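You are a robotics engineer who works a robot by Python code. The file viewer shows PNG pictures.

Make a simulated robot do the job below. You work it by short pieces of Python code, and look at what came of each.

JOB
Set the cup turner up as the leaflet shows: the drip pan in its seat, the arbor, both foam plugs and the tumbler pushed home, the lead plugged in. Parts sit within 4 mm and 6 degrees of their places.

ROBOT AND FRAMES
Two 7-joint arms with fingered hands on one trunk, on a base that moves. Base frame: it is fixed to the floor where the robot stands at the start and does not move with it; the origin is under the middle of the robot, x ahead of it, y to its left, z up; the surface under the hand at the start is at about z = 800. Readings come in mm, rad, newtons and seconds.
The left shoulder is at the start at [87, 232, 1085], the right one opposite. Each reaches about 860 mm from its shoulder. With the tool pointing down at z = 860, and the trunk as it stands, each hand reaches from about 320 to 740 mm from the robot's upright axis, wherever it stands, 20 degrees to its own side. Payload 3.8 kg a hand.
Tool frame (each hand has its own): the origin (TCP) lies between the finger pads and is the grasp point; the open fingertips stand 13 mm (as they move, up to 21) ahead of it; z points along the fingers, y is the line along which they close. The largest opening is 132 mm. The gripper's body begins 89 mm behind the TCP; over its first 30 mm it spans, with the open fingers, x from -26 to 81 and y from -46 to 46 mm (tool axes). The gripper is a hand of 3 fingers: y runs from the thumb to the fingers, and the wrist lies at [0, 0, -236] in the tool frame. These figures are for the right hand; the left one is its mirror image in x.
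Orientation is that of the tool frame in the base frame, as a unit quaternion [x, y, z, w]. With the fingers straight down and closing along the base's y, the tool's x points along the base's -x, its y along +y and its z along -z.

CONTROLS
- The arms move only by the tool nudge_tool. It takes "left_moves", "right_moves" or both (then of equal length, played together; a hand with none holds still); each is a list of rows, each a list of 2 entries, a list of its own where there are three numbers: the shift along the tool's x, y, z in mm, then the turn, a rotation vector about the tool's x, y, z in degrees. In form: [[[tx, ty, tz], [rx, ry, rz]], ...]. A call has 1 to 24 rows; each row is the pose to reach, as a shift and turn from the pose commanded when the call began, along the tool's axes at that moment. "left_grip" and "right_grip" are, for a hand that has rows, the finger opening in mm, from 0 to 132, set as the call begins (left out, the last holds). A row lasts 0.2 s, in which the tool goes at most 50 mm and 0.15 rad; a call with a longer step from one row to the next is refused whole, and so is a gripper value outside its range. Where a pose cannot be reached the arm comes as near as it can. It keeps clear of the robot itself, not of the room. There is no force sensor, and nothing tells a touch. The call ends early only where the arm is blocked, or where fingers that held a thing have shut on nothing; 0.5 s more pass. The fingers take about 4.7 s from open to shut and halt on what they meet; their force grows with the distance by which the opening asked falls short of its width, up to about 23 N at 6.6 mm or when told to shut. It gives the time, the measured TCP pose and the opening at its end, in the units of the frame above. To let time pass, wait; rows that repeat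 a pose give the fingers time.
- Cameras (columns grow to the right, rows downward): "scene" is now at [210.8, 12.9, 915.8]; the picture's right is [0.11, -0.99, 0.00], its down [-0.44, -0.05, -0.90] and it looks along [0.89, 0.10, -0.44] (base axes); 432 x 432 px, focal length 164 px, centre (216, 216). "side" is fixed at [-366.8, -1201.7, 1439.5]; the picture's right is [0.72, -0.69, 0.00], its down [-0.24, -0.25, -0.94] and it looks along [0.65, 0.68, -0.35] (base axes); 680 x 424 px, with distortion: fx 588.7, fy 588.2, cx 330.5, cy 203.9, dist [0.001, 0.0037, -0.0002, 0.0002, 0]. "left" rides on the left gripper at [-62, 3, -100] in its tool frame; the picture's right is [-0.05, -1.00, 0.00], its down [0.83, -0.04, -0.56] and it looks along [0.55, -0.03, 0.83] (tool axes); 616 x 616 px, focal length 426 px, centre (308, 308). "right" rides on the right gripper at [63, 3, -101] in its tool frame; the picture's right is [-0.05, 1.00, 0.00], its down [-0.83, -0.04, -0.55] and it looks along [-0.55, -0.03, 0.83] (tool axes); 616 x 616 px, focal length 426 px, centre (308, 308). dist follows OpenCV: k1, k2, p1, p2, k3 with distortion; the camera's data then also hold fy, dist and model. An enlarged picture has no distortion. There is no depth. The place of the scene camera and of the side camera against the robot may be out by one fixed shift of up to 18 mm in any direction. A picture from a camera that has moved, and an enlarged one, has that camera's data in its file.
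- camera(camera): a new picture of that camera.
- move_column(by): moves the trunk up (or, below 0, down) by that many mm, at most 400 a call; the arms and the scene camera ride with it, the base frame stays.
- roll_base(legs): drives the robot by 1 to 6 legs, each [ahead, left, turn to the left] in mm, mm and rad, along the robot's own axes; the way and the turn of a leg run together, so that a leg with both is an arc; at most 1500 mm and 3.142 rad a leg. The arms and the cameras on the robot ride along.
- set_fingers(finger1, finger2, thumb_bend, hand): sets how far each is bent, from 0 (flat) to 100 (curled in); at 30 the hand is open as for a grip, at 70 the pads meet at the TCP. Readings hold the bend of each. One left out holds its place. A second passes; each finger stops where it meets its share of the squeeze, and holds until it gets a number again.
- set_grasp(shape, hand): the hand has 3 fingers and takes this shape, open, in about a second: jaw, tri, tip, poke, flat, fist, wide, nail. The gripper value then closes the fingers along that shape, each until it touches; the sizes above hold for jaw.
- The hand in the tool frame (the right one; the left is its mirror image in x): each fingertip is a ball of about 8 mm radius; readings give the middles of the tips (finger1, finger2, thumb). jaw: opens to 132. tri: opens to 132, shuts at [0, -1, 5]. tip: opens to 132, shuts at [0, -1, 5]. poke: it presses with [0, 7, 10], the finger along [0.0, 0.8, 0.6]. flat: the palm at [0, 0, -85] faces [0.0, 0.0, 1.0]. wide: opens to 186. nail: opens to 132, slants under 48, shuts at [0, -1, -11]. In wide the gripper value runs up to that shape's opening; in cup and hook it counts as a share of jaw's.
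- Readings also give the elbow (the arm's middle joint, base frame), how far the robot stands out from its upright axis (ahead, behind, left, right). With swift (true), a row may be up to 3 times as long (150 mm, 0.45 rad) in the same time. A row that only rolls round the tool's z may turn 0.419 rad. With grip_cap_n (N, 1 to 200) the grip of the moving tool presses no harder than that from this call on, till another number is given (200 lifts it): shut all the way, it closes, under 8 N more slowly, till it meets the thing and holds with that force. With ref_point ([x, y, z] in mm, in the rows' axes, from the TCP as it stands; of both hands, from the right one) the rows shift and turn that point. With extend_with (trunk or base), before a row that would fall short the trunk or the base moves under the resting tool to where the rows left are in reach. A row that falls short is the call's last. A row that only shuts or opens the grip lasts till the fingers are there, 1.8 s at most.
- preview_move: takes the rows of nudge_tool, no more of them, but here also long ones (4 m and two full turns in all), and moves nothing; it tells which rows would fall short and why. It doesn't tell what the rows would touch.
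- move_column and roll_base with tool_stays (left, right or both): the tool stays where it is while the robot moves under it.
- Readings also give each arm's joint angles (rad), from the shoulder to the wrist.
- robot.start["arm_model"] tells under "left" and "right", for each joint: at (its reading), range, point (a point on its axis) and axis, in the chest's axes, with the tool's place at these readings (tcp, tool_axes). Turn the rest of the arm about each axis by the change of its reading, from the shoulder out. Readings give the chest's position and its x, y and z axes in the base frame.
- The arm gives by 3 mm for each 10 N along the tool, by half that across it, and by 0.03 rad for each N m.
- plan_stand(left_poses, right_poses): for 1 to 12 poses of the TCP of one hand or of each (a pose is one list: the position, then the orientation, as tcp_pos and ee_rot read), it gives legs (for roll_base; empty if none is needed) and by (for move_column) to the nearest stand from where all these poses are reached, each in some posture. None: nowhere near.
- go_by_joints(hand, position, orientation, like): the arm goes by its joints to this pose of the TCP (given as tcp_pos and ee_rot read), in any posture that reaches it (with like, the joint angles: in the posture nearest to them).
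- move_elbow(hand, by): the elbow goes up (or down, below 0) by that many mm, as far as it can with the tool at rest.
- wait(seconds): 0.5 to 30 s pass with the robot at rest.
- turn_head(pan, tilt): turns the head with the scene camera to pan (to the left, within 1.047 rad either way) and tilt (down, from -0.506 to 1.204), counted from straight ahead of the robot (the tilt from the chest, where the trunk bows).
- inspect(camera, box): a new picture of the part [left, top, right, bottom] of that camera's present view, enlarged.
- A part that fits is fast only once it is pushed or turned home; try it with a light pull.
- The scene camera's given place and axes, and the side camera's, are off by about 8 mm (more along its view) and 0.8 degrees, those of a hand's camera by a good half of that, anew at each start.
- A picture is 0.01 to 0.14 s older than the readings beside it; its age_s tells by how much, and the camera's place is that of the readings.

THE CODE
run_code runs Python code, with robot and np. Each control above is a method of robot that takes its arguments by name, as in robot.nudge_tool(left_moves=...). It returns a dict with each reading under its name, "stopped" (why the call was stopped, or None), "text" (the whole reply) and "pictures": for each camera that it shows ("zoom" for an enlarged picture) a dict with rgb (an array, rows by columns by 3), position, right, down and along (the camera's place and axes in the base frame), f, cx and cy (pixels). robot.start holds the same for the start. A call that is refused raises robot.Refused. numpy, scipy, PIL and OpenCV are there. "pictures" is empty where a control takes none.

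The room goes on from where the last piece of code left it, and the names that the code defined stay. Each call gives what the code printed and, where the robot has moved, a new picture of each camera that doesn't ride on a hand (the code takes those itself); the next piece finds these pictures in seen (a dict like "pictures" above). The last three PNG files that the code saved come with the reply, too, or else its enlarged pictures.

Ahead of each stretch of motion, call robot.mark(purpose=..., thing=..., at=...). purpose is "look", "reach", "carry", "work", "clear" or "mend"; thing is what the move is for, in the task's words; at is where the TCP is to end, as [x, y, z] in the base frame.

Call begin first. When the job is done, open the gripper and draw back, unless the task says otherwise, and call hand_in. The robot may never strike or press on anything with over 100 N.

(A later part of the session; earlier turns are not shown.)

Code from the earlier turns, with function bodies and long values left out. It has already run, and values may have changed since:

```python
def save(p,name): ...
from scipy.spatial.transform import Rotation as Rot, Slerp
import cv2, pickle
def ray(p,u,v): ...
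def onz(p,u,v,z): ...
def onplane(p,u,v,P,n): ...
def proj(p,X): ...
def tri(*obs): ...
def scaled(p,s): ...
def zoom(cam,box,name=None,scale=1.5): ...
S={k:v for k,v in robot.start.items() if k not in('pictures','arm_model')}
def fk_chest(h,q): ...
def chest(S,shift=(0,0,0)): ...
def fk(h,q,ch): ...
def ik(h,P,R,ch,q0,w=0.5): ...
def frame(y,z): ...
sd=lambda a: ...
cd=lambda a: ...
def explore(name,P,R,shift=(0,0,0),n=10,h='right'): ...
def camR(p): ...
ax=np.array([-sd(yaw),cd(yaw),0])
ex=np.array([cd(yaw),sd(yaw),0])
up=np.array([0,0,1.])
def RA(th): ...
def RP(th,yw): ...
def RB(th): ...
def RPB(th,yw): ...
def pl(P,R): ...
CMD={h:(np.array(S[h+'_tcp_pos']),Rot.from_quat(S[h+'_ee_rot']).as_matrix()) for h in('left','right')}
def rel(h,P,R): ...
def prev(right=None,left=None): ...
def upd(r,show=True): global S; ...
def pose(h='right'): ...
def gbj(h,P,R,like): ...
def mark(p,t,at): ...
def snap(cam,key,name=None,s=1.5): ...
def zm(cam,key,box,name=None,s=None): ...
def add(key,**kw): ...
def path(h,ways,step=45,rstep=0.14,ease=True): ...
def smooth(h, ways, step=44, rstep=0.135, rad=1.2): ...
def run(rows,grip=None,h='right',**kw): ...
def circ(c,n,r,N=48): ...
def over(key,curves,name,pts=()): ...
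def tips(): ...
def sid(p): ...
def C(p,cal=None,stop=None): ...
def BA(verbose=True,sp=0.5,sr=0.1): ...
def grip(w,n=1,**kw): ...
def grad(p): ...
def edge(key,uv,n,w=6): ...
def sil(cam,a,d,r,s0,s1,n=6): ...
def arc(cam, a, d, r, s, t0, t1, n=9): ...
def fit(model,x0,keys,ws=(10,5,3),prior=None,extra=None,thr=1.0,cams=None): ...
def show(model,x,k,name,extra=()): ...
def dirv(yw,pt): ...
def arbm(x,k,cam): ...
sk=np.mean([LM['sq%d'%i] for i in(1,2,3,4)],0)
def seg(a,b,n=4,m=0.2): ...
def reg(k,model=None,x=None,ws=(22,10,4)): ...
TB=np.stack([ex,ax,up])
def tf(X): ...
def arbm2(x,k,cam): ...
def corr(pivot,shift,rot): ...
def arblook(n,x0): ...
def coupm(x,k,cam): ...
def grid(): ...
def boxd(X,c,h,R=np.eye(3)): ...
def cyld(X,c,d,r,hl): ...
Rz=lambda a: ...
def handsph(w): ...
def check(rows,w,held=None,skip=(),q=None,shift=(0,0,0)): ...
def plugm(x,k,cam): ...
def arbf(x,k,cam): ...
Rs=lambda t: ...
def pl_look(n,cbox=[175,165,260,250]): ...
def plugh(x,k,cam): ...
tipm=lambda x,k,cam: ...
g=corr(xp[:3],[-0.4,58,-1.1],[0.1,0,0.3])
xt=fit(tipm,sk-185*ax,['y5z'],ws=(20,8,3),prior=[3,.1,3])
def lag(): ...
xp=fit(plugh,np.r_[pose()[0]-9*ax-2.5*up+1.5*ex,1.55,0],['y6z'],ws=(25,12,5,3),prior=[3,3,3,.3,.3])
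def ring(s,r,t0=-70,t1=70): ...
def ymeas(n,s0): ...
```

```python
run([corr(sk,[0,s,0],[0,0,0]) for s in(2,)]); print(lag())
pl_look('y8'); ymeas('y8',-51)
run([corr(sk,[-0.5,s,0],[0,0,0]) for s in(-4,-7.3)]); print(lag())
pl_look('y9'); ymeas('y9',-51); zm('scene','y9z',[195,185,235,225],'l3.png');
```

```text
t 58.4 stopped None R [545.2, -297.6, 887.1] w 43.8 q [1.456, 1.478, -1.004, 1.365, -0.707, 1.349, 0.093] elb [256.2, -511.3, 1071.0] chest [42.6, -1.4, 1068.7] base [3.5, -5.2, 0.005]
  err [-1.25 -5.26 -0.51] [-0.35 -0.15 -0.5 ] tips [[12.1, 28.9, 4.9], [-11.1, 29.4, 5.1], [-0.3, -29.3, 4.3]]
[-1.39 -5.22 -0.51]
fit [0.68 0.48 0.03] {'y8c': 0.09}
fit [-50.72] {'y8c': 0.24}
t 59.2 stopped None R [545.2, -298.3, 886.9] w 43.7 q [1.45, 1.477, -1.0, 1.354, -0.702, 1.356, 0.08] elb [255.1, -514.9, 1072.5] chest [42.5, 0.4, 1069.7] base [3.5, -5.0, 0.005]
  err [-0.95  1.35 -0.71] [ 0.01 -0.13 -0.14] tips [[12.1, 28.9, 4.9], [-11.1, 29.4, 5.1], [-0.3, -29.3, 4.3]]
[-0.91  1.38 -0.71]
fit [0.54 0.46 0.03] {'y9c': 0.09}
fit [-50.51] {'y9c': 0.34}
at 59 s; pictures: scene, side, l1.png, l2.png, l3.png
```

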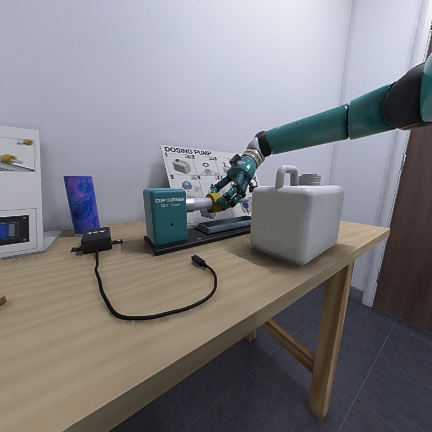

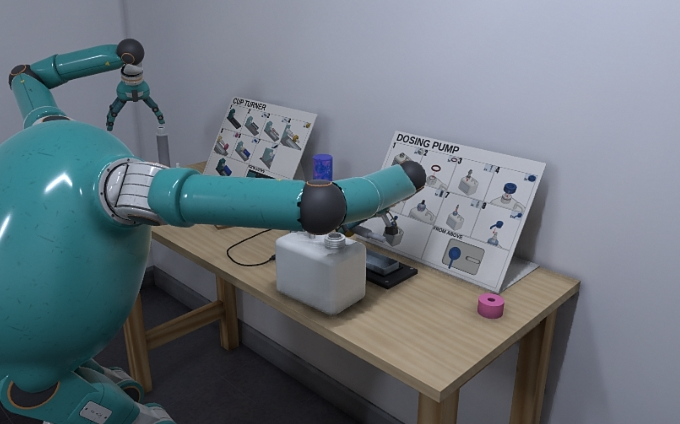

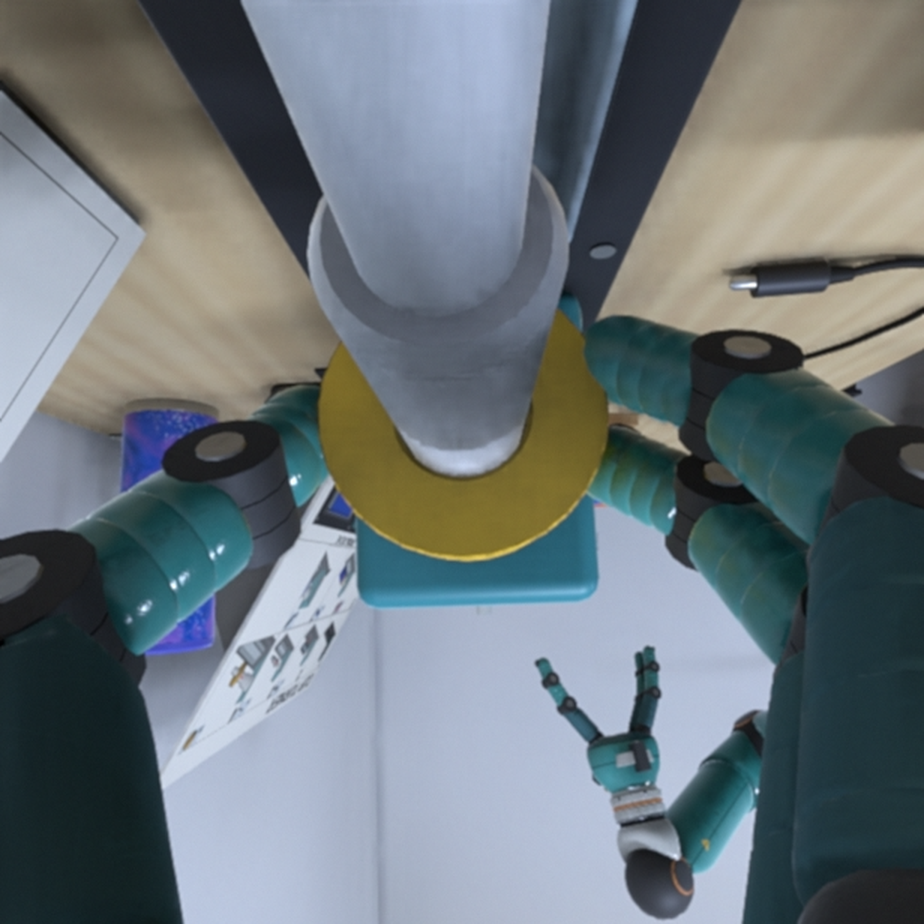

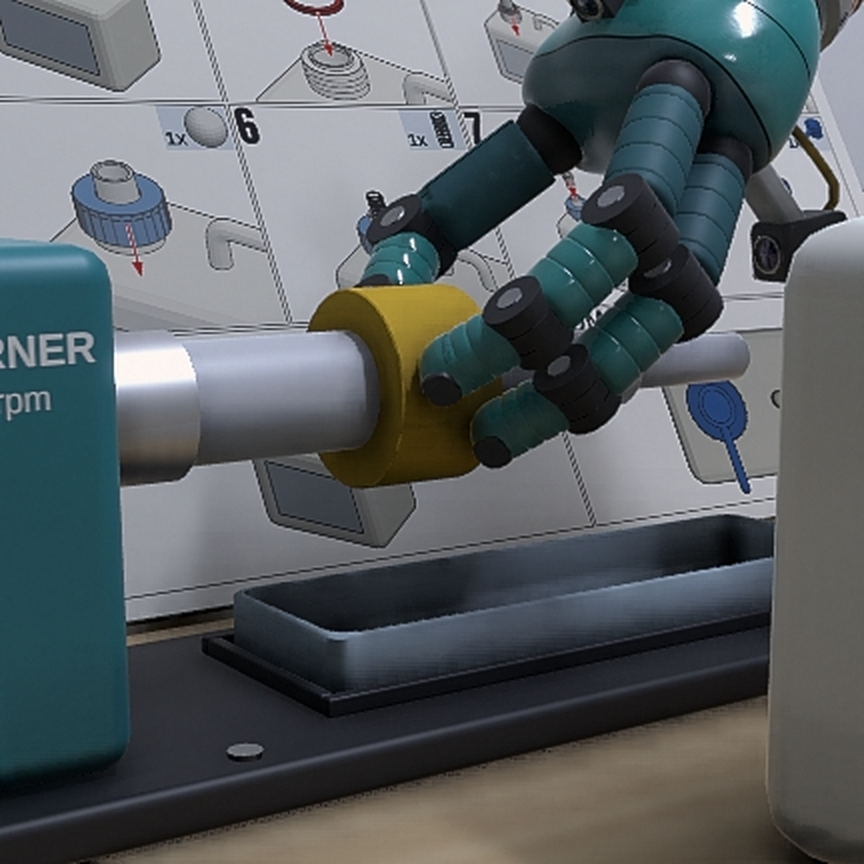

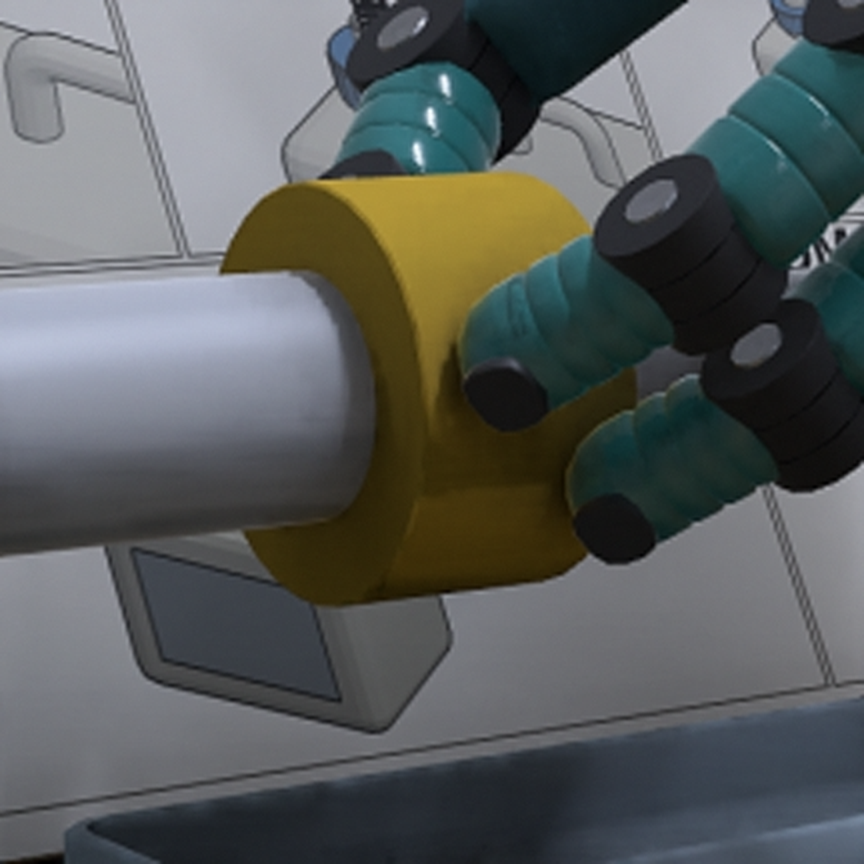

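```python
run([corr(sk,[0,-1.3,0],[0,0,0])]); print(lag())
pl_look('y10'); s=ymeas('y10',-51)
zm('side','pk_s',[450,280,530,330],'l3.png')
def pinkm(x,k,cam):
    c=x[:3]; r,rh,h=x[3:6]
    return [circ(c,up,r,24),circ(c,up,rh,16)]+arc(cam,c,up,r,-h,-70,70)+sil(cam,c,up,r,-25,-4)
pk0=onz(C('s3'),697,405,830.5); print(pk0)
xk=fit(pinkm,np.r_[pk0,25.4,7.4,30],['pk_s'],ws=(12,6,3),prior=[10,10,10,2,2,3],extra=lambda x:[(x[2]-x[5]-801)*2])
show(pinkm,xk,'pk_s','l3.png')
Rk=RPB(45,-45); Pk=xk[:3]-10*up-Rk@np.array([0,-0.8,4.6])
Pc,Rc=CMD['right']; sl=Slerp([0,1],Rot.from_matrix([Rc,Rk]))
wayk=[(Pc-15*ax+70*up,Rs(0.05)),([570,-560,975],Rs(0.6)),(Pk+[0,5,90],Rs(0.97)),(Pk+[0,0,36],Rk)]
rows=smooth('right',wayk,rad=1.0); print(len(rows)); q=check(rows[1:],70); check([(Pk,Rk)],70,q=q); prev(rows+[(Pk,Rk)])
```

```text
t 59.8 stopped None R [545.9, -301.1, 887.8] w 43.7 q [1.45, 1.478, -1.0, 1.347, -0.702, 1.363, 0.077] elb [255.2, -514.4, 1072.9] chest [42.9, -0.2, 1070.3] base [3.5, -5.2, 0.005]
  err [-0.28 -0.15  0.19] [-0.09 -0.11 -0.39] tips [[12.1, 28.9, 4.9], [-11.1, 29.4, 5.1], [-0.3, -29.3, 4.3]]
[-0.29 -0.14  0.19]
fit [0.51 0.53 0.04] {'y10c': 0.08}
fit [-54.62] {'y10c': 0.51}
[ 582.56 -675.21  830.5 ]
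fit [ 581.87 -676.06  830.31   25.45    7.25   29.31] {'pk_s': 0.12}
17
{'table': (37, 15, 4), 'arbor': (33, 0, 0), 'jug': (36, 0, 2)} q [ 1.41  1.79 -1.28  1.51 -2.13  0.81 -0.27]
{'table': (1, 0, 4), 'leafR': (32, 0, 9)} q [ 1.36  1.74 -1.31  1.48 -2.2   0.76 -0.19]
every row is in reach
right fingertips at the last pose, as now bent (base frame): [[567.0, -703.0, 828.0], [554.0, -692.0, 811.0], [602.0, -655.0, 821.0]]
at 60 s; pictures: scene, side, l1.png, l2.png, l3.png
```

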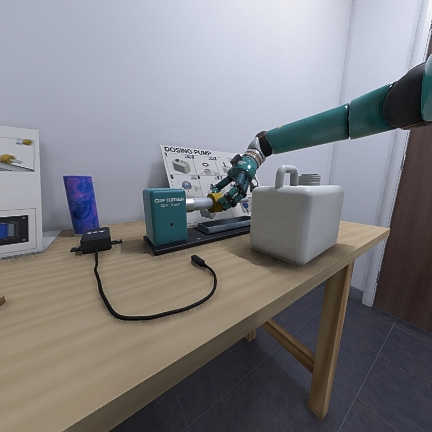

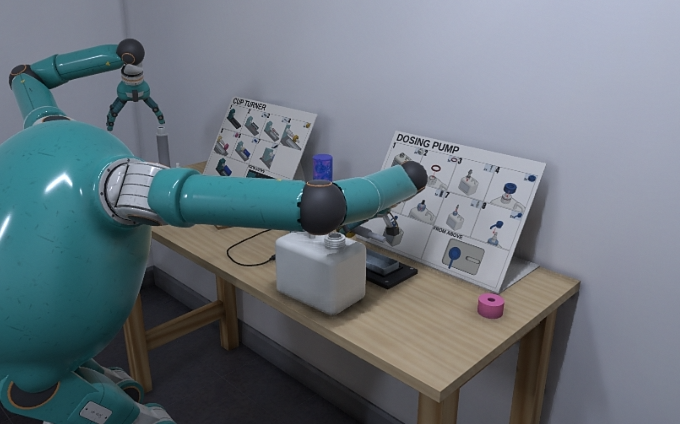

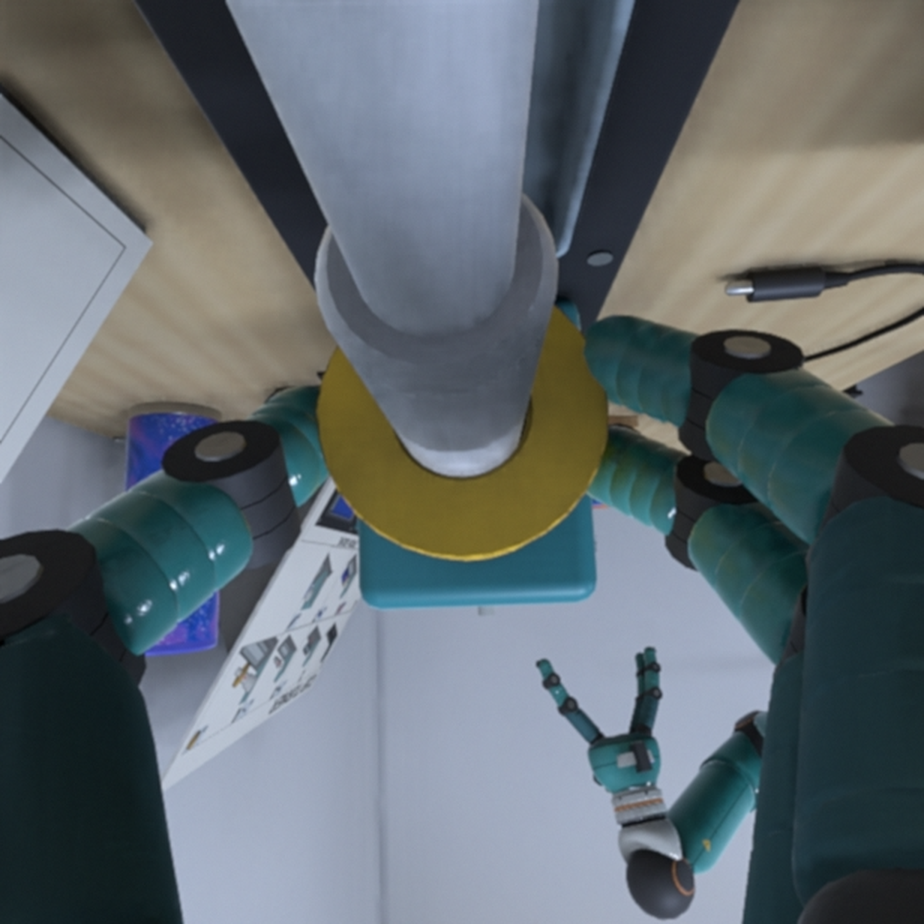

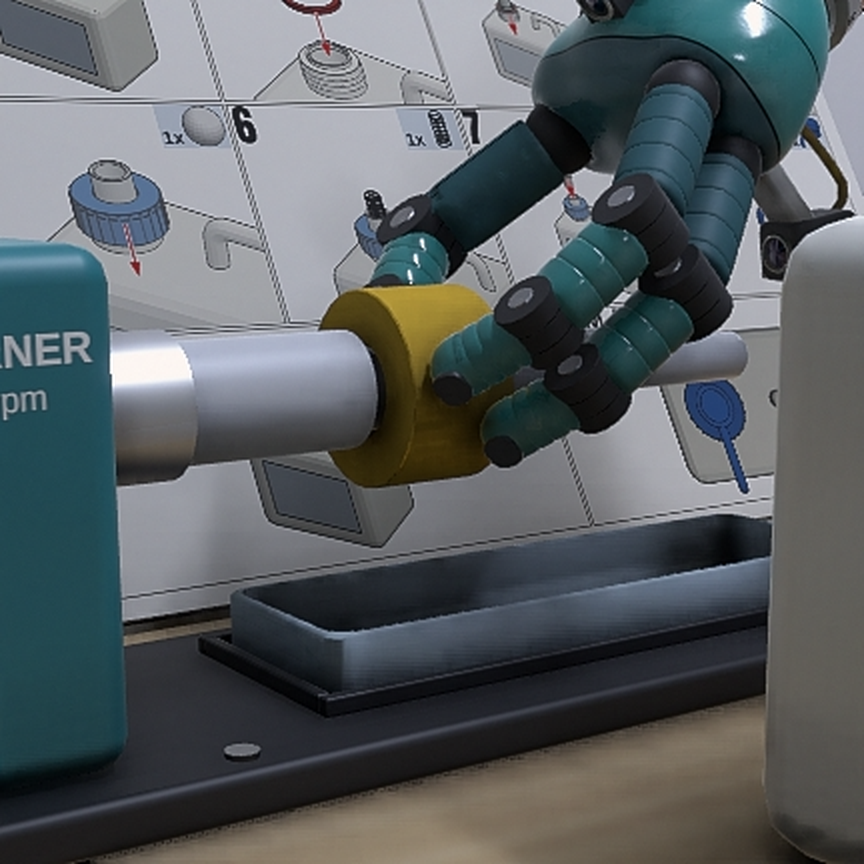

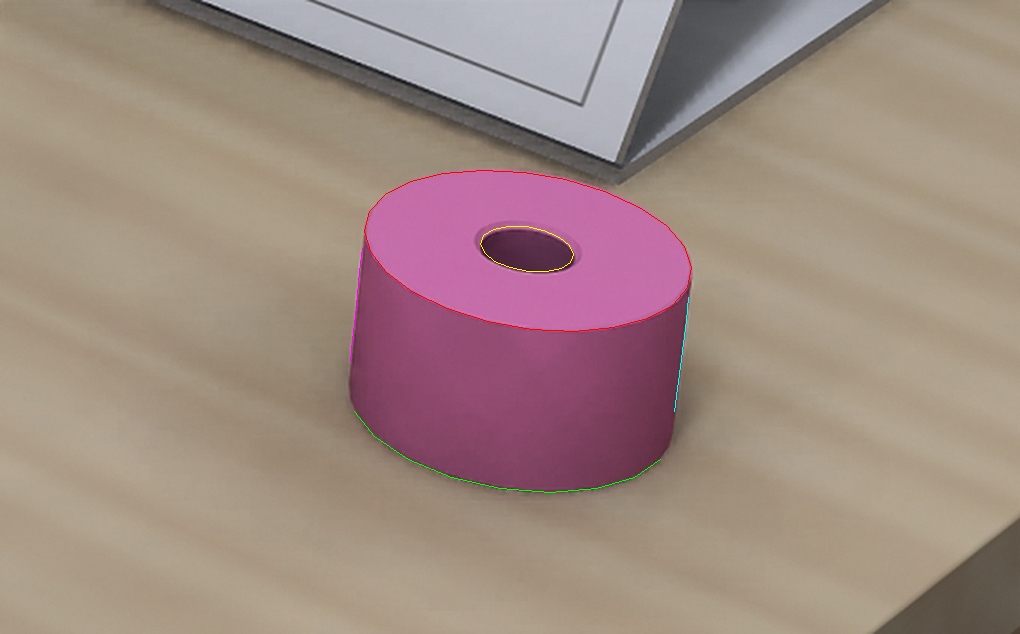

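```python
def sway(key=None):
    p=zoom('scene',[225,150,345,270],None,1); g=cv2.cvtColor(np.asarray(p['rgb']).astype(np.uint8),cv2.COLOR_RGB2GRAY).astype(np.float32)
    return g
def shift(g0,g1):
    # jug's lower part, static
    t=g0[250:410,80:330]; r=cv2.matchTemplate(g1[235:425,65:345],t,cv2.TM_CCOEFF_NORMED); j,i=np.unravel_index(r.argmax(),r.shape)
    sub=lambda a,b,c:(a-c)/(2*(a-2*b+c)); return np.array([i-15+sub(*r[j,i-1:i+2]),j-15+sub(*r[j-1:j+2,i])])
mark('mend','yellow foam plug',sk-73*ax+2*up)
run([corr(sk,[0,s,0],[0,0,0]) for s in(-6,-13)]); print(lag()); g0=sway()
run([corr(sk,[0,s,0],[0,0,0]) for s in(5,10,14,17,19.5,21)]); print(lag(),shift(g0,sway()))
pl_look('y11'); ymeas('y11',-51); zm('scene','y11z',[195,185,235,225],'l3.png');
```

```text
t 60.6 stopped None R [546.8, -313.9, 887.9] w 43.7 q [1.443, 1.48, -0.997, 1.309, -0.696, 1.395, 0.047] elb [254.2, -511.0, 1072.3] chest [42.9, -0.1, 1070.3] base [3.5, -5.1, 0.005]
  err [0.27 0.05 0.29] [-0.35 -0.07 -0.29] tips [[12.1, 28.9, 4.9], [-11.1, 29.4, 5.1], [-0.3, -29.3, 4.3]]
[0.27 0.04 0.29]
t 61.9 stopped None R [546.2, -297.3, 887.6] w 43.7 q [1.484, 1.487, -1.033, 1.368, -0.693, 1.346, 0.087] elb [258.3, -512.9, 1074.4] chest [43.7, -1.4, 1067.0] base [3.5, -5.2, 0.005]
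  err [ 0.23 -4.34 -0.01] [-0.24 -0.17 -0.24] tips [[12.1, 28.9, 4.9], [-11.1, 29.4, 5.1], [-0.3, -29.3, 4.3]]
[ 0.12 -4.35 -0.01] [-1.57 -5.61]
fit [0.48 0.36 0.05] {'y11c': 0.12}
fit [-50.7] {'y11c': 0.26}
at 62 s; pictures: scene, side, l1.png, l2.png, l3.png
```

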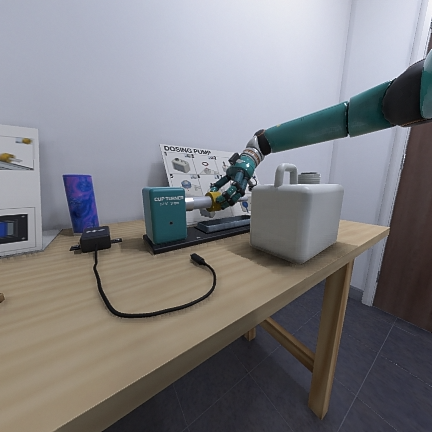

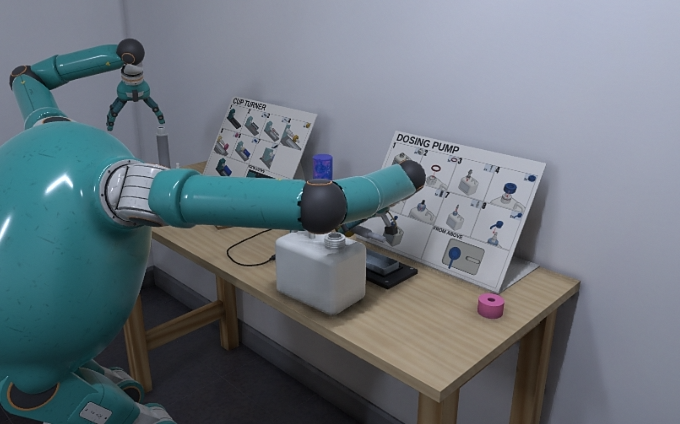

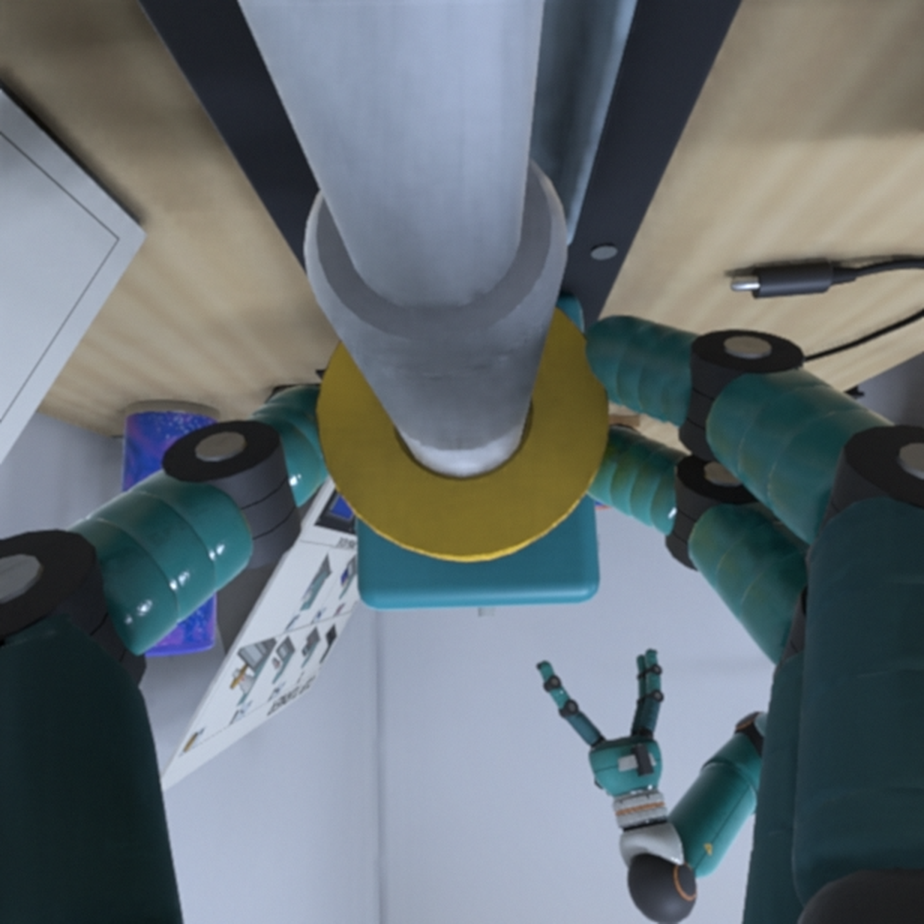

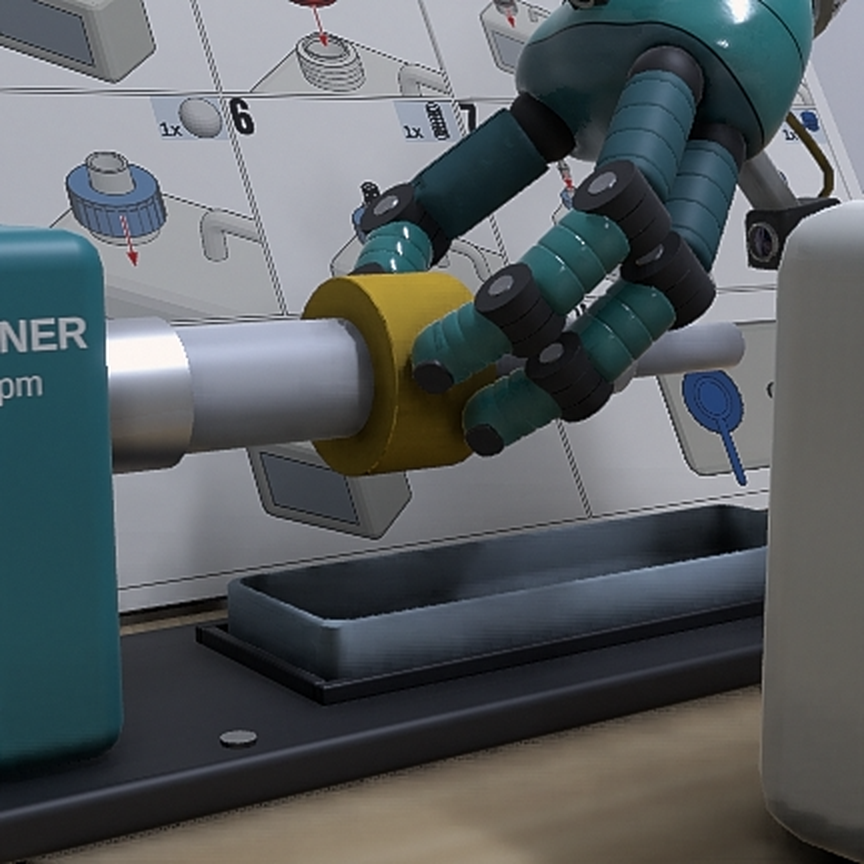

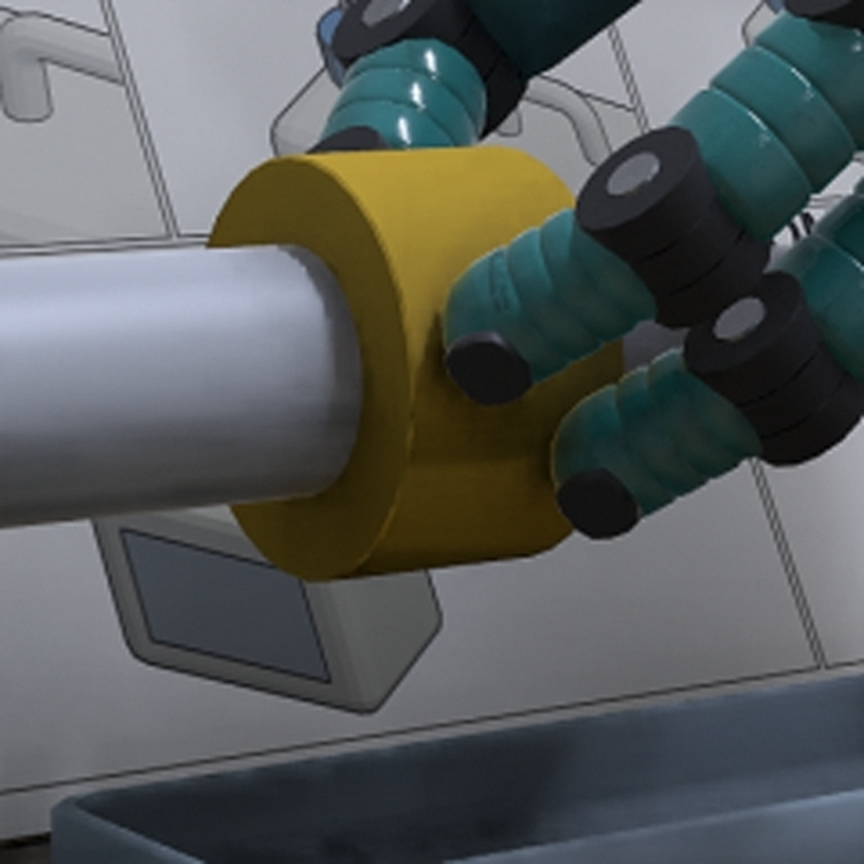

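```python
mark('work','yellow foam plug',sk-73*ax+2*up)
run([corr(sk,[-0.4,s,0],[0,0,0]) for s in(-3.5,-6.0)]); print(lag(),CMD['right'][0])
pl_look('y12'); ymeas('y12',-51); zm('scene','y12z',[195,185,235,225],'l3.png')
for k in('y7','y8','y9','y10','y11','y12'): print(k,edge(k,(440,350),(0,1),22)[0],edge(k,(603,240),(0,1),14)[0])
```

```text
t 62.6 stopped None R [546.0, -297.8, 887.8] w 43.7 q [1.478, 1.489, -1.031, 1.363, -0.688, 1.349, 0.08] elb [258.3, -512.9, 1074.4] chest [43.1, 1.4, 1065.6] base [3.5, -5.0, 0.005]
  err [0.27 1.17 0.19] [-0.17 -0.1  -0.21] tips [[12.1, 28.9, 4.9], [-11.1, 29.4, 5.1], [-0.3, -29.3, 4.3]]
[0.3  1.16 0.19] [ 545.73 -298.97  887.61]
fit [0.54 0.45 0.05] {'y12c': 0.13}
fit [-50.59] {'y12c': 0.38}
y7 [440. 372.] [603.  245.5]
y8 [440. 371.] [603. 246.]
y9 [440. 337.] [603.   246.25]
y10 [440.  331.5] [603.   253.25]
y11 [440.  341.5] [603. 247.]
y12 [440.   343.25] [603.   246.25]
at 63 s; pictures: scene, side, l1.png, l2.png, l3.png
```

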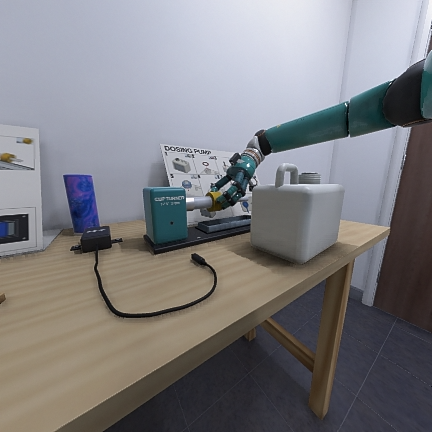

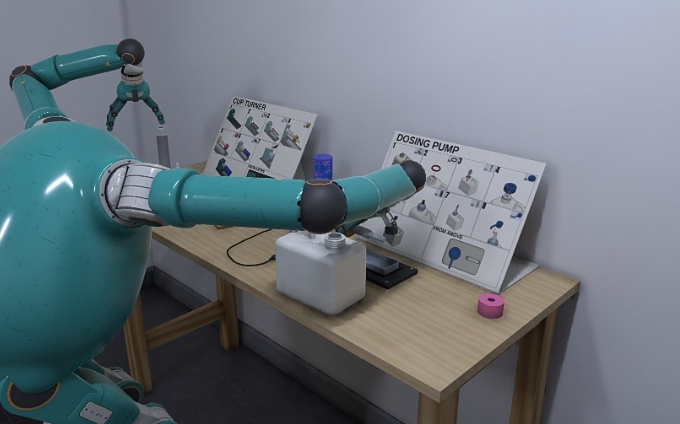

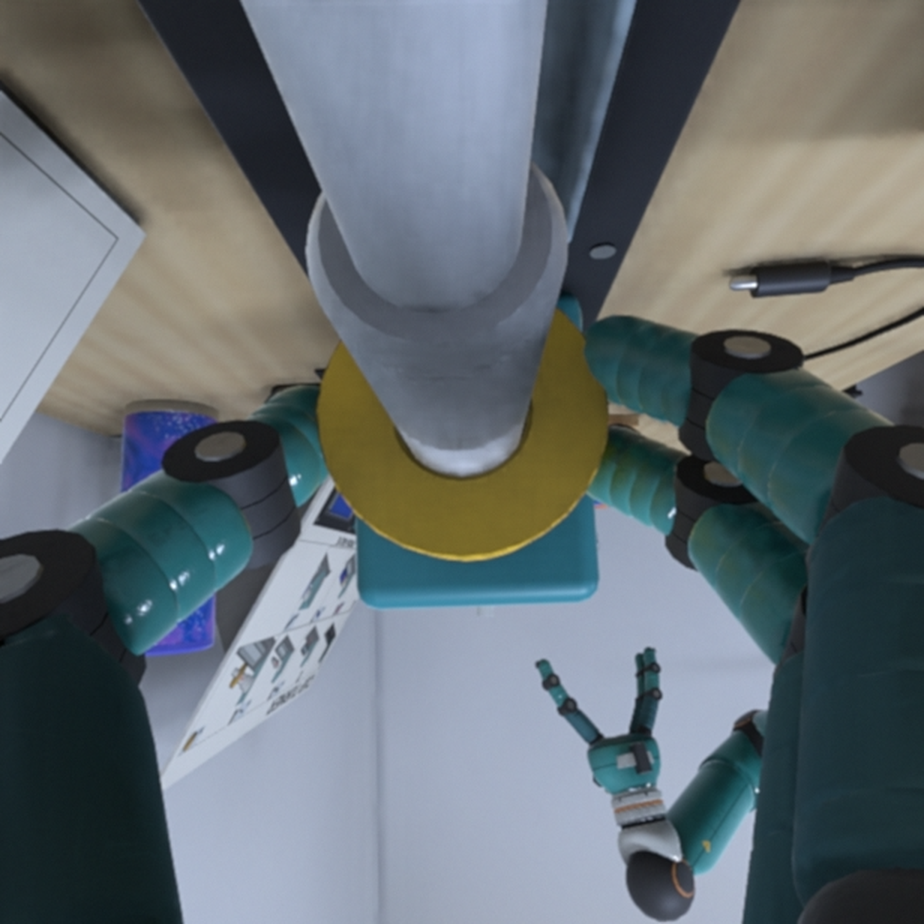

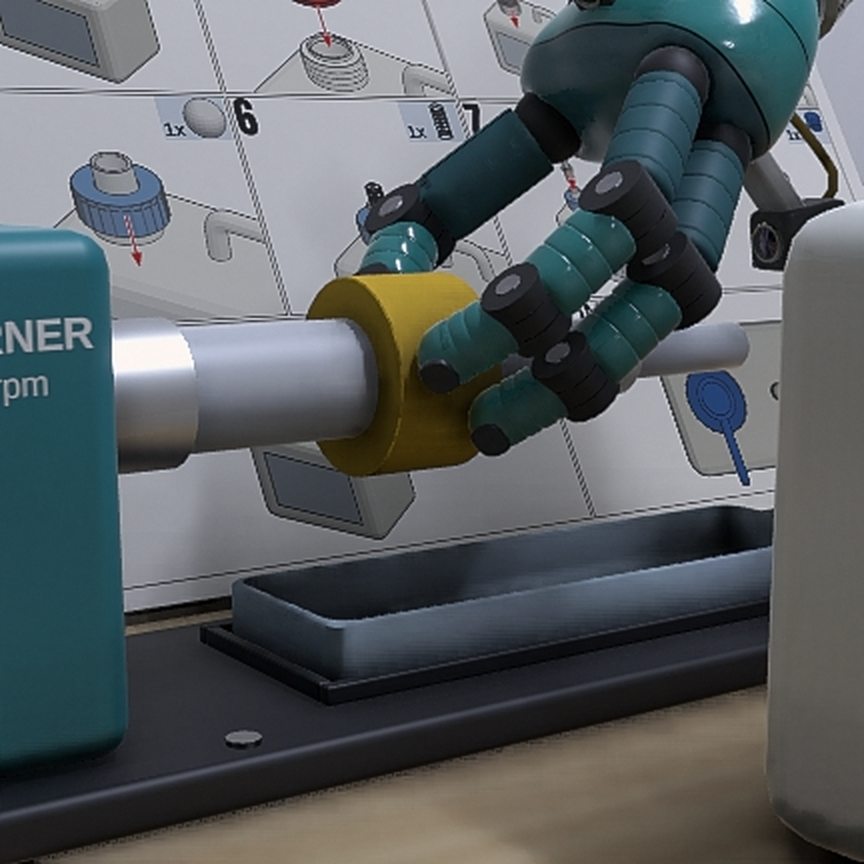

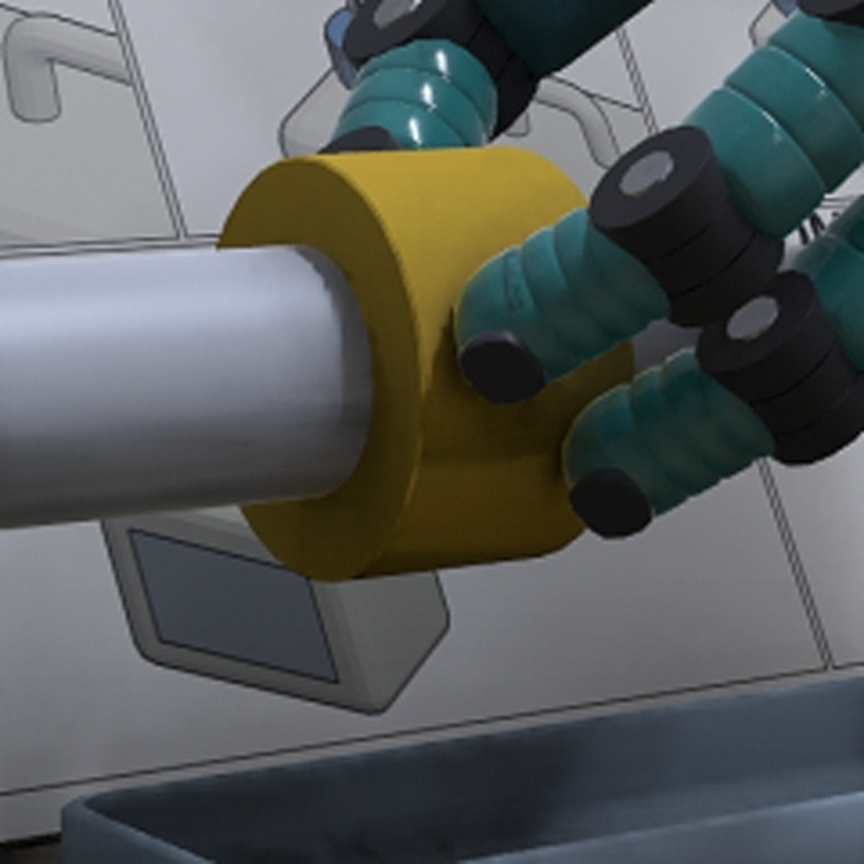

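```python
mark('clear','yellow foam plug',CMD['right'][0]+70*up)
run([corr(sk,[0.2,1.3,0.2],[0,0,0])]*3,grip=68)
Pc,Rc=CMD['right']; sl=Slerp([0,1],Rot.from_matrix([Rc,Rk]))
wayk=[(Pc-10*ax+72*up,Rs(0.03)),([570,-560,975],Rs(0.6)),(Pk+[0,5,90],Rs(0.97)),(Pk+[0,0,36],Rk)]
rows=smooth('right',wayk,rad=1.0); print(len(rows)); q=check(rows[1:],70)
if S['right_gripper_width']>60:
    mark('reach','pink foam plug',Pk)
    run(rows)
    snap('right','p1f','l1.png'); zm('right','p1z',[210,200,420,410]); zm('scene','p1c',[175,165,260,250],'l2.png'); ymeas('p1',-51)
    def pinkh(x,k,cam):
        c=x[:3]; r,rh=x[3:5]; return [circ(c,up,r,24),circ(c-up,up,rh,16)]
    xk2=fit(pinkh,np.r_[xk[:3],25.34,7.35],['p1z'],ws=(40,20,8,4),prior=[4,4,3,.01,1]); show(pinkh,xk2,'p1z','l3.png')
```

```text
t 63.7 stopped None R [547.7, -296.9, 887.4] w 65.6 q [1.478, 1.489, -1.031, 1.363, -0.689, 1.349, 0.082] elb [255.9, -513.9, 1072.2] chest [43.0, 1.2, 1065.6] base [3.5, -5.1, 0.005]
  err [ 1.81  0.76 -0.41] [-0.28 -0.14 -0.32] tips [[11.8, 40.4, 4.8], [-12.1, 41.0, 5.1], [-0.5, -41.5, 4.6]]
18
{'table': (37, 16, 4), 'arbor': (32, 0, 0), 'jug': (35, 0, 2)} q [ 1.45  1.8  -1.31  1.5  -2.12  0.81 -0.28]
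t 67.6 stopped None R [578.3, -673.5, 859.1] w 67.4 q [1.372, 1.789, -1.234, 1.508, -2.133, 0.819, -0.274] elb [175.4, -542.8, 1118.5] chest [42.7, 0.2, 1068.0] base [3.5, -5.1, 0.005]
  err [-0.7   0.82 -0.46] [-0.2   0.01 -0.02] tips [[12.0, 42.0, 5.4], [-12.1, 41.0, 5.1], [0.4, -43.0, 4.5]]
fit [0.47 0.42 0.03] {'p1c': 0.09}
fit [-50.67] {'p1c': 0.23}
fit [ 580.08 -674.84  831.87   25.34    7.32] {'p1z': 0.08}
at 68 s; pictures: scene, side, l1.png, l2.png, l3.png
```

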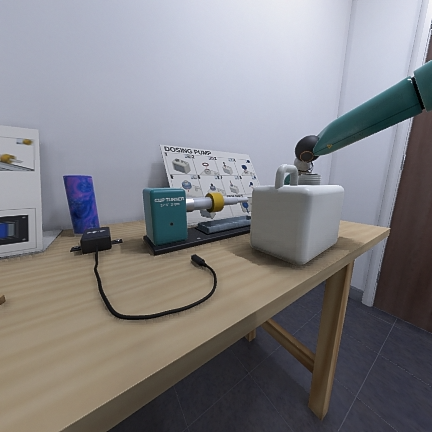

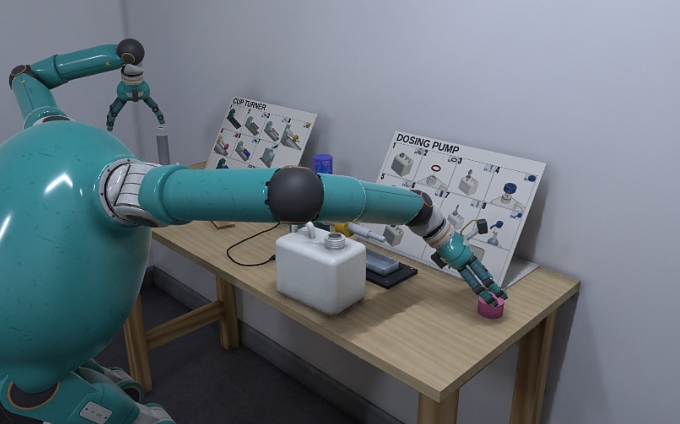

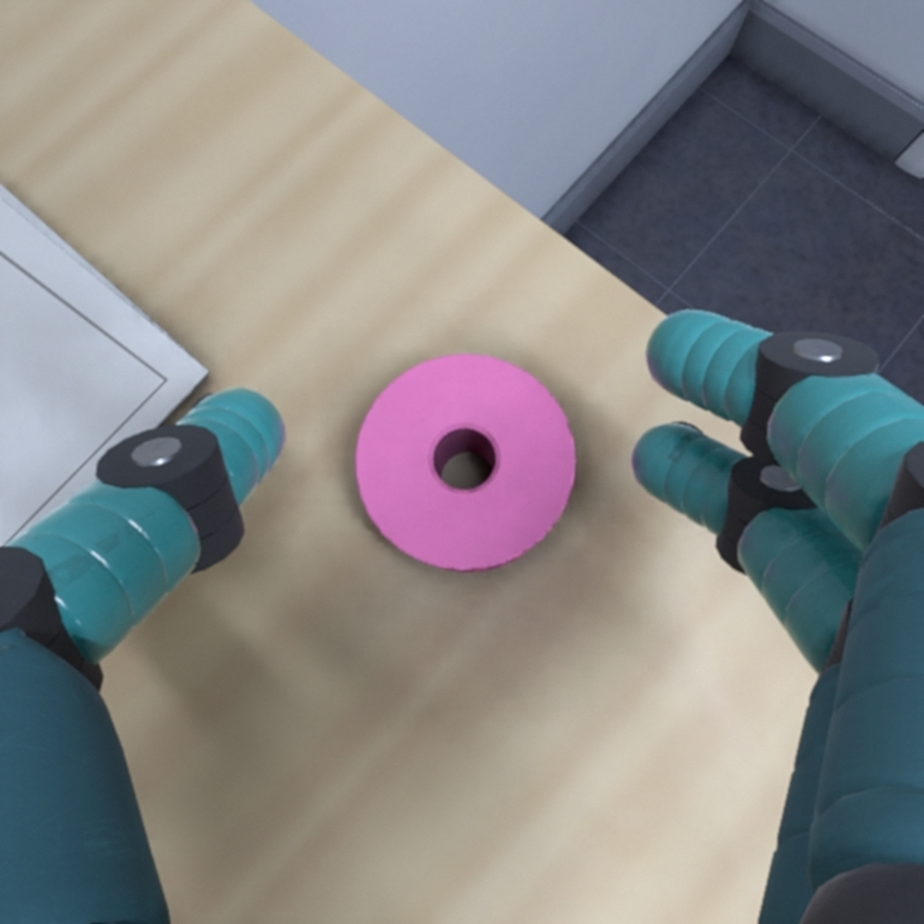

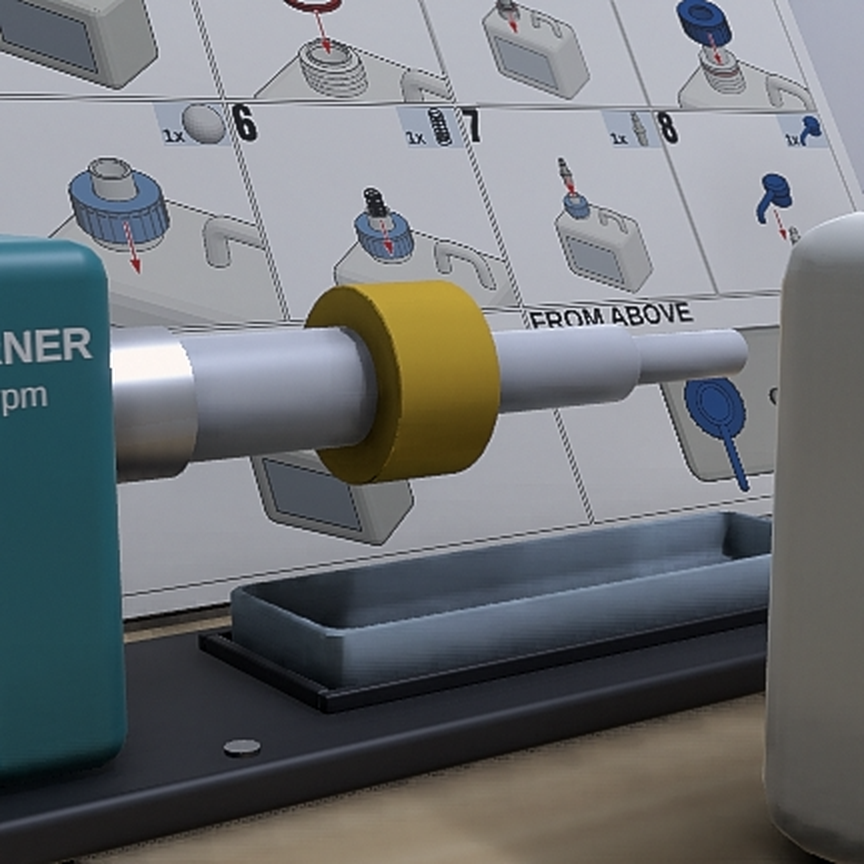

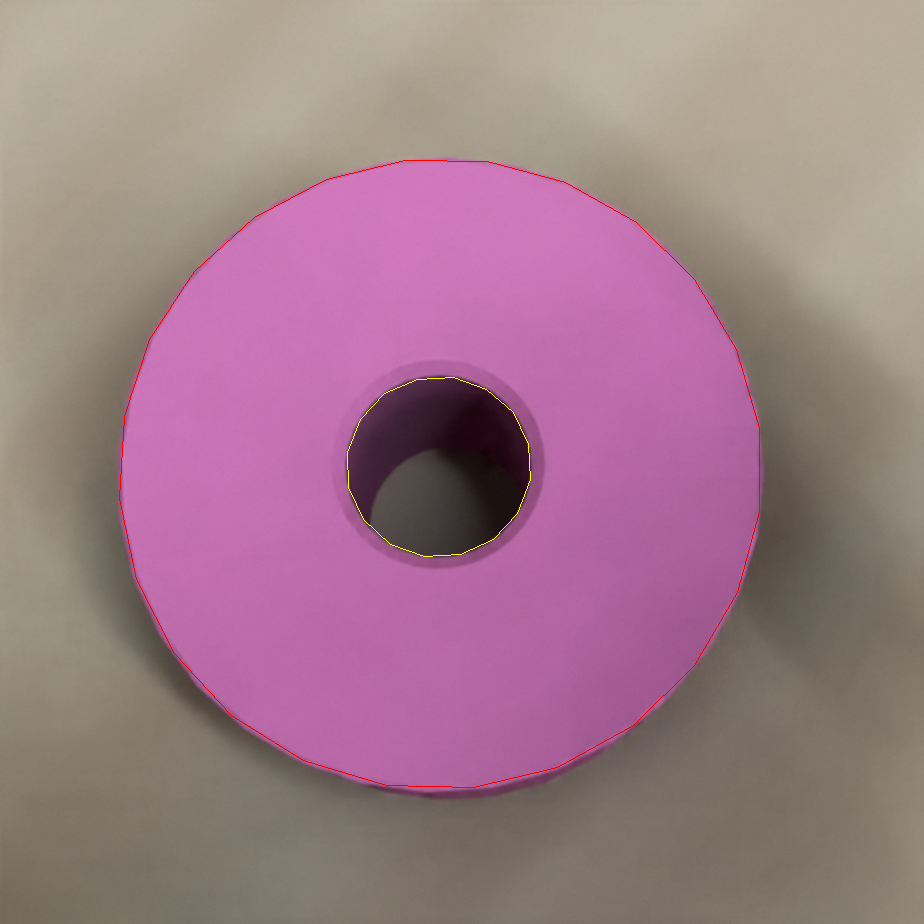

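```python
Pk=xk2[:3]-11*up-Rk@np.array([0,-0.8,4.6])+np.array([0.3,-0.4,0.2]); print(Pk)
run(smooth('right',[(Pk,Rk)],step=14,rad=0.7),grip=60)
zm('right','p2z',[200,180,420,400])
xk3=fit(pinkh,xk2,['p2z'],ws=(25,10,4),prior=[3,3,3,.01,1]); T=tips(); off=((T[0]+T[1])/4+T[2]/2-xk3[:3])@np.stack([Rk[:,1],np.cross(up,Rk[:,1]),up],1); print(off)
if abs(off[0])<2 and -1<off[1]<2.7 and -12.5<off[2]<-9.7:
    grip(0)
snap('right','p2','l1.png'); zm('side','p2s',[450,275,530,325],'l2.png');
```

```text
[ 577.52 -673.5   824.33]
t 68.8 stopped None R [578.3, -676.0, 823.8] w 59.7 q [1.407, 1.749, -1.36, 1.489, -2.201, 0.756, -0.18] elb [187.2, -542.6, 1112.8] chest [42.6, 0.2, 1068.0] base [3.5, -5.1, 0.005]
  err [ 0.78 -2.5  -0.53] [-0.16 -0.01 -0.12] tips [[11.7, 38.4, 5.2], [-12.1, 38.2, 5.7], [0.3, -38.8, 3.4]]
fit [ 580.92 -673.47  830.37   25.34    7.34] {'p2z': 0.08}
[ 3.4   3.11 -9.66]
at 69 s; pictures: scene, side, l1.png, l2.png
```

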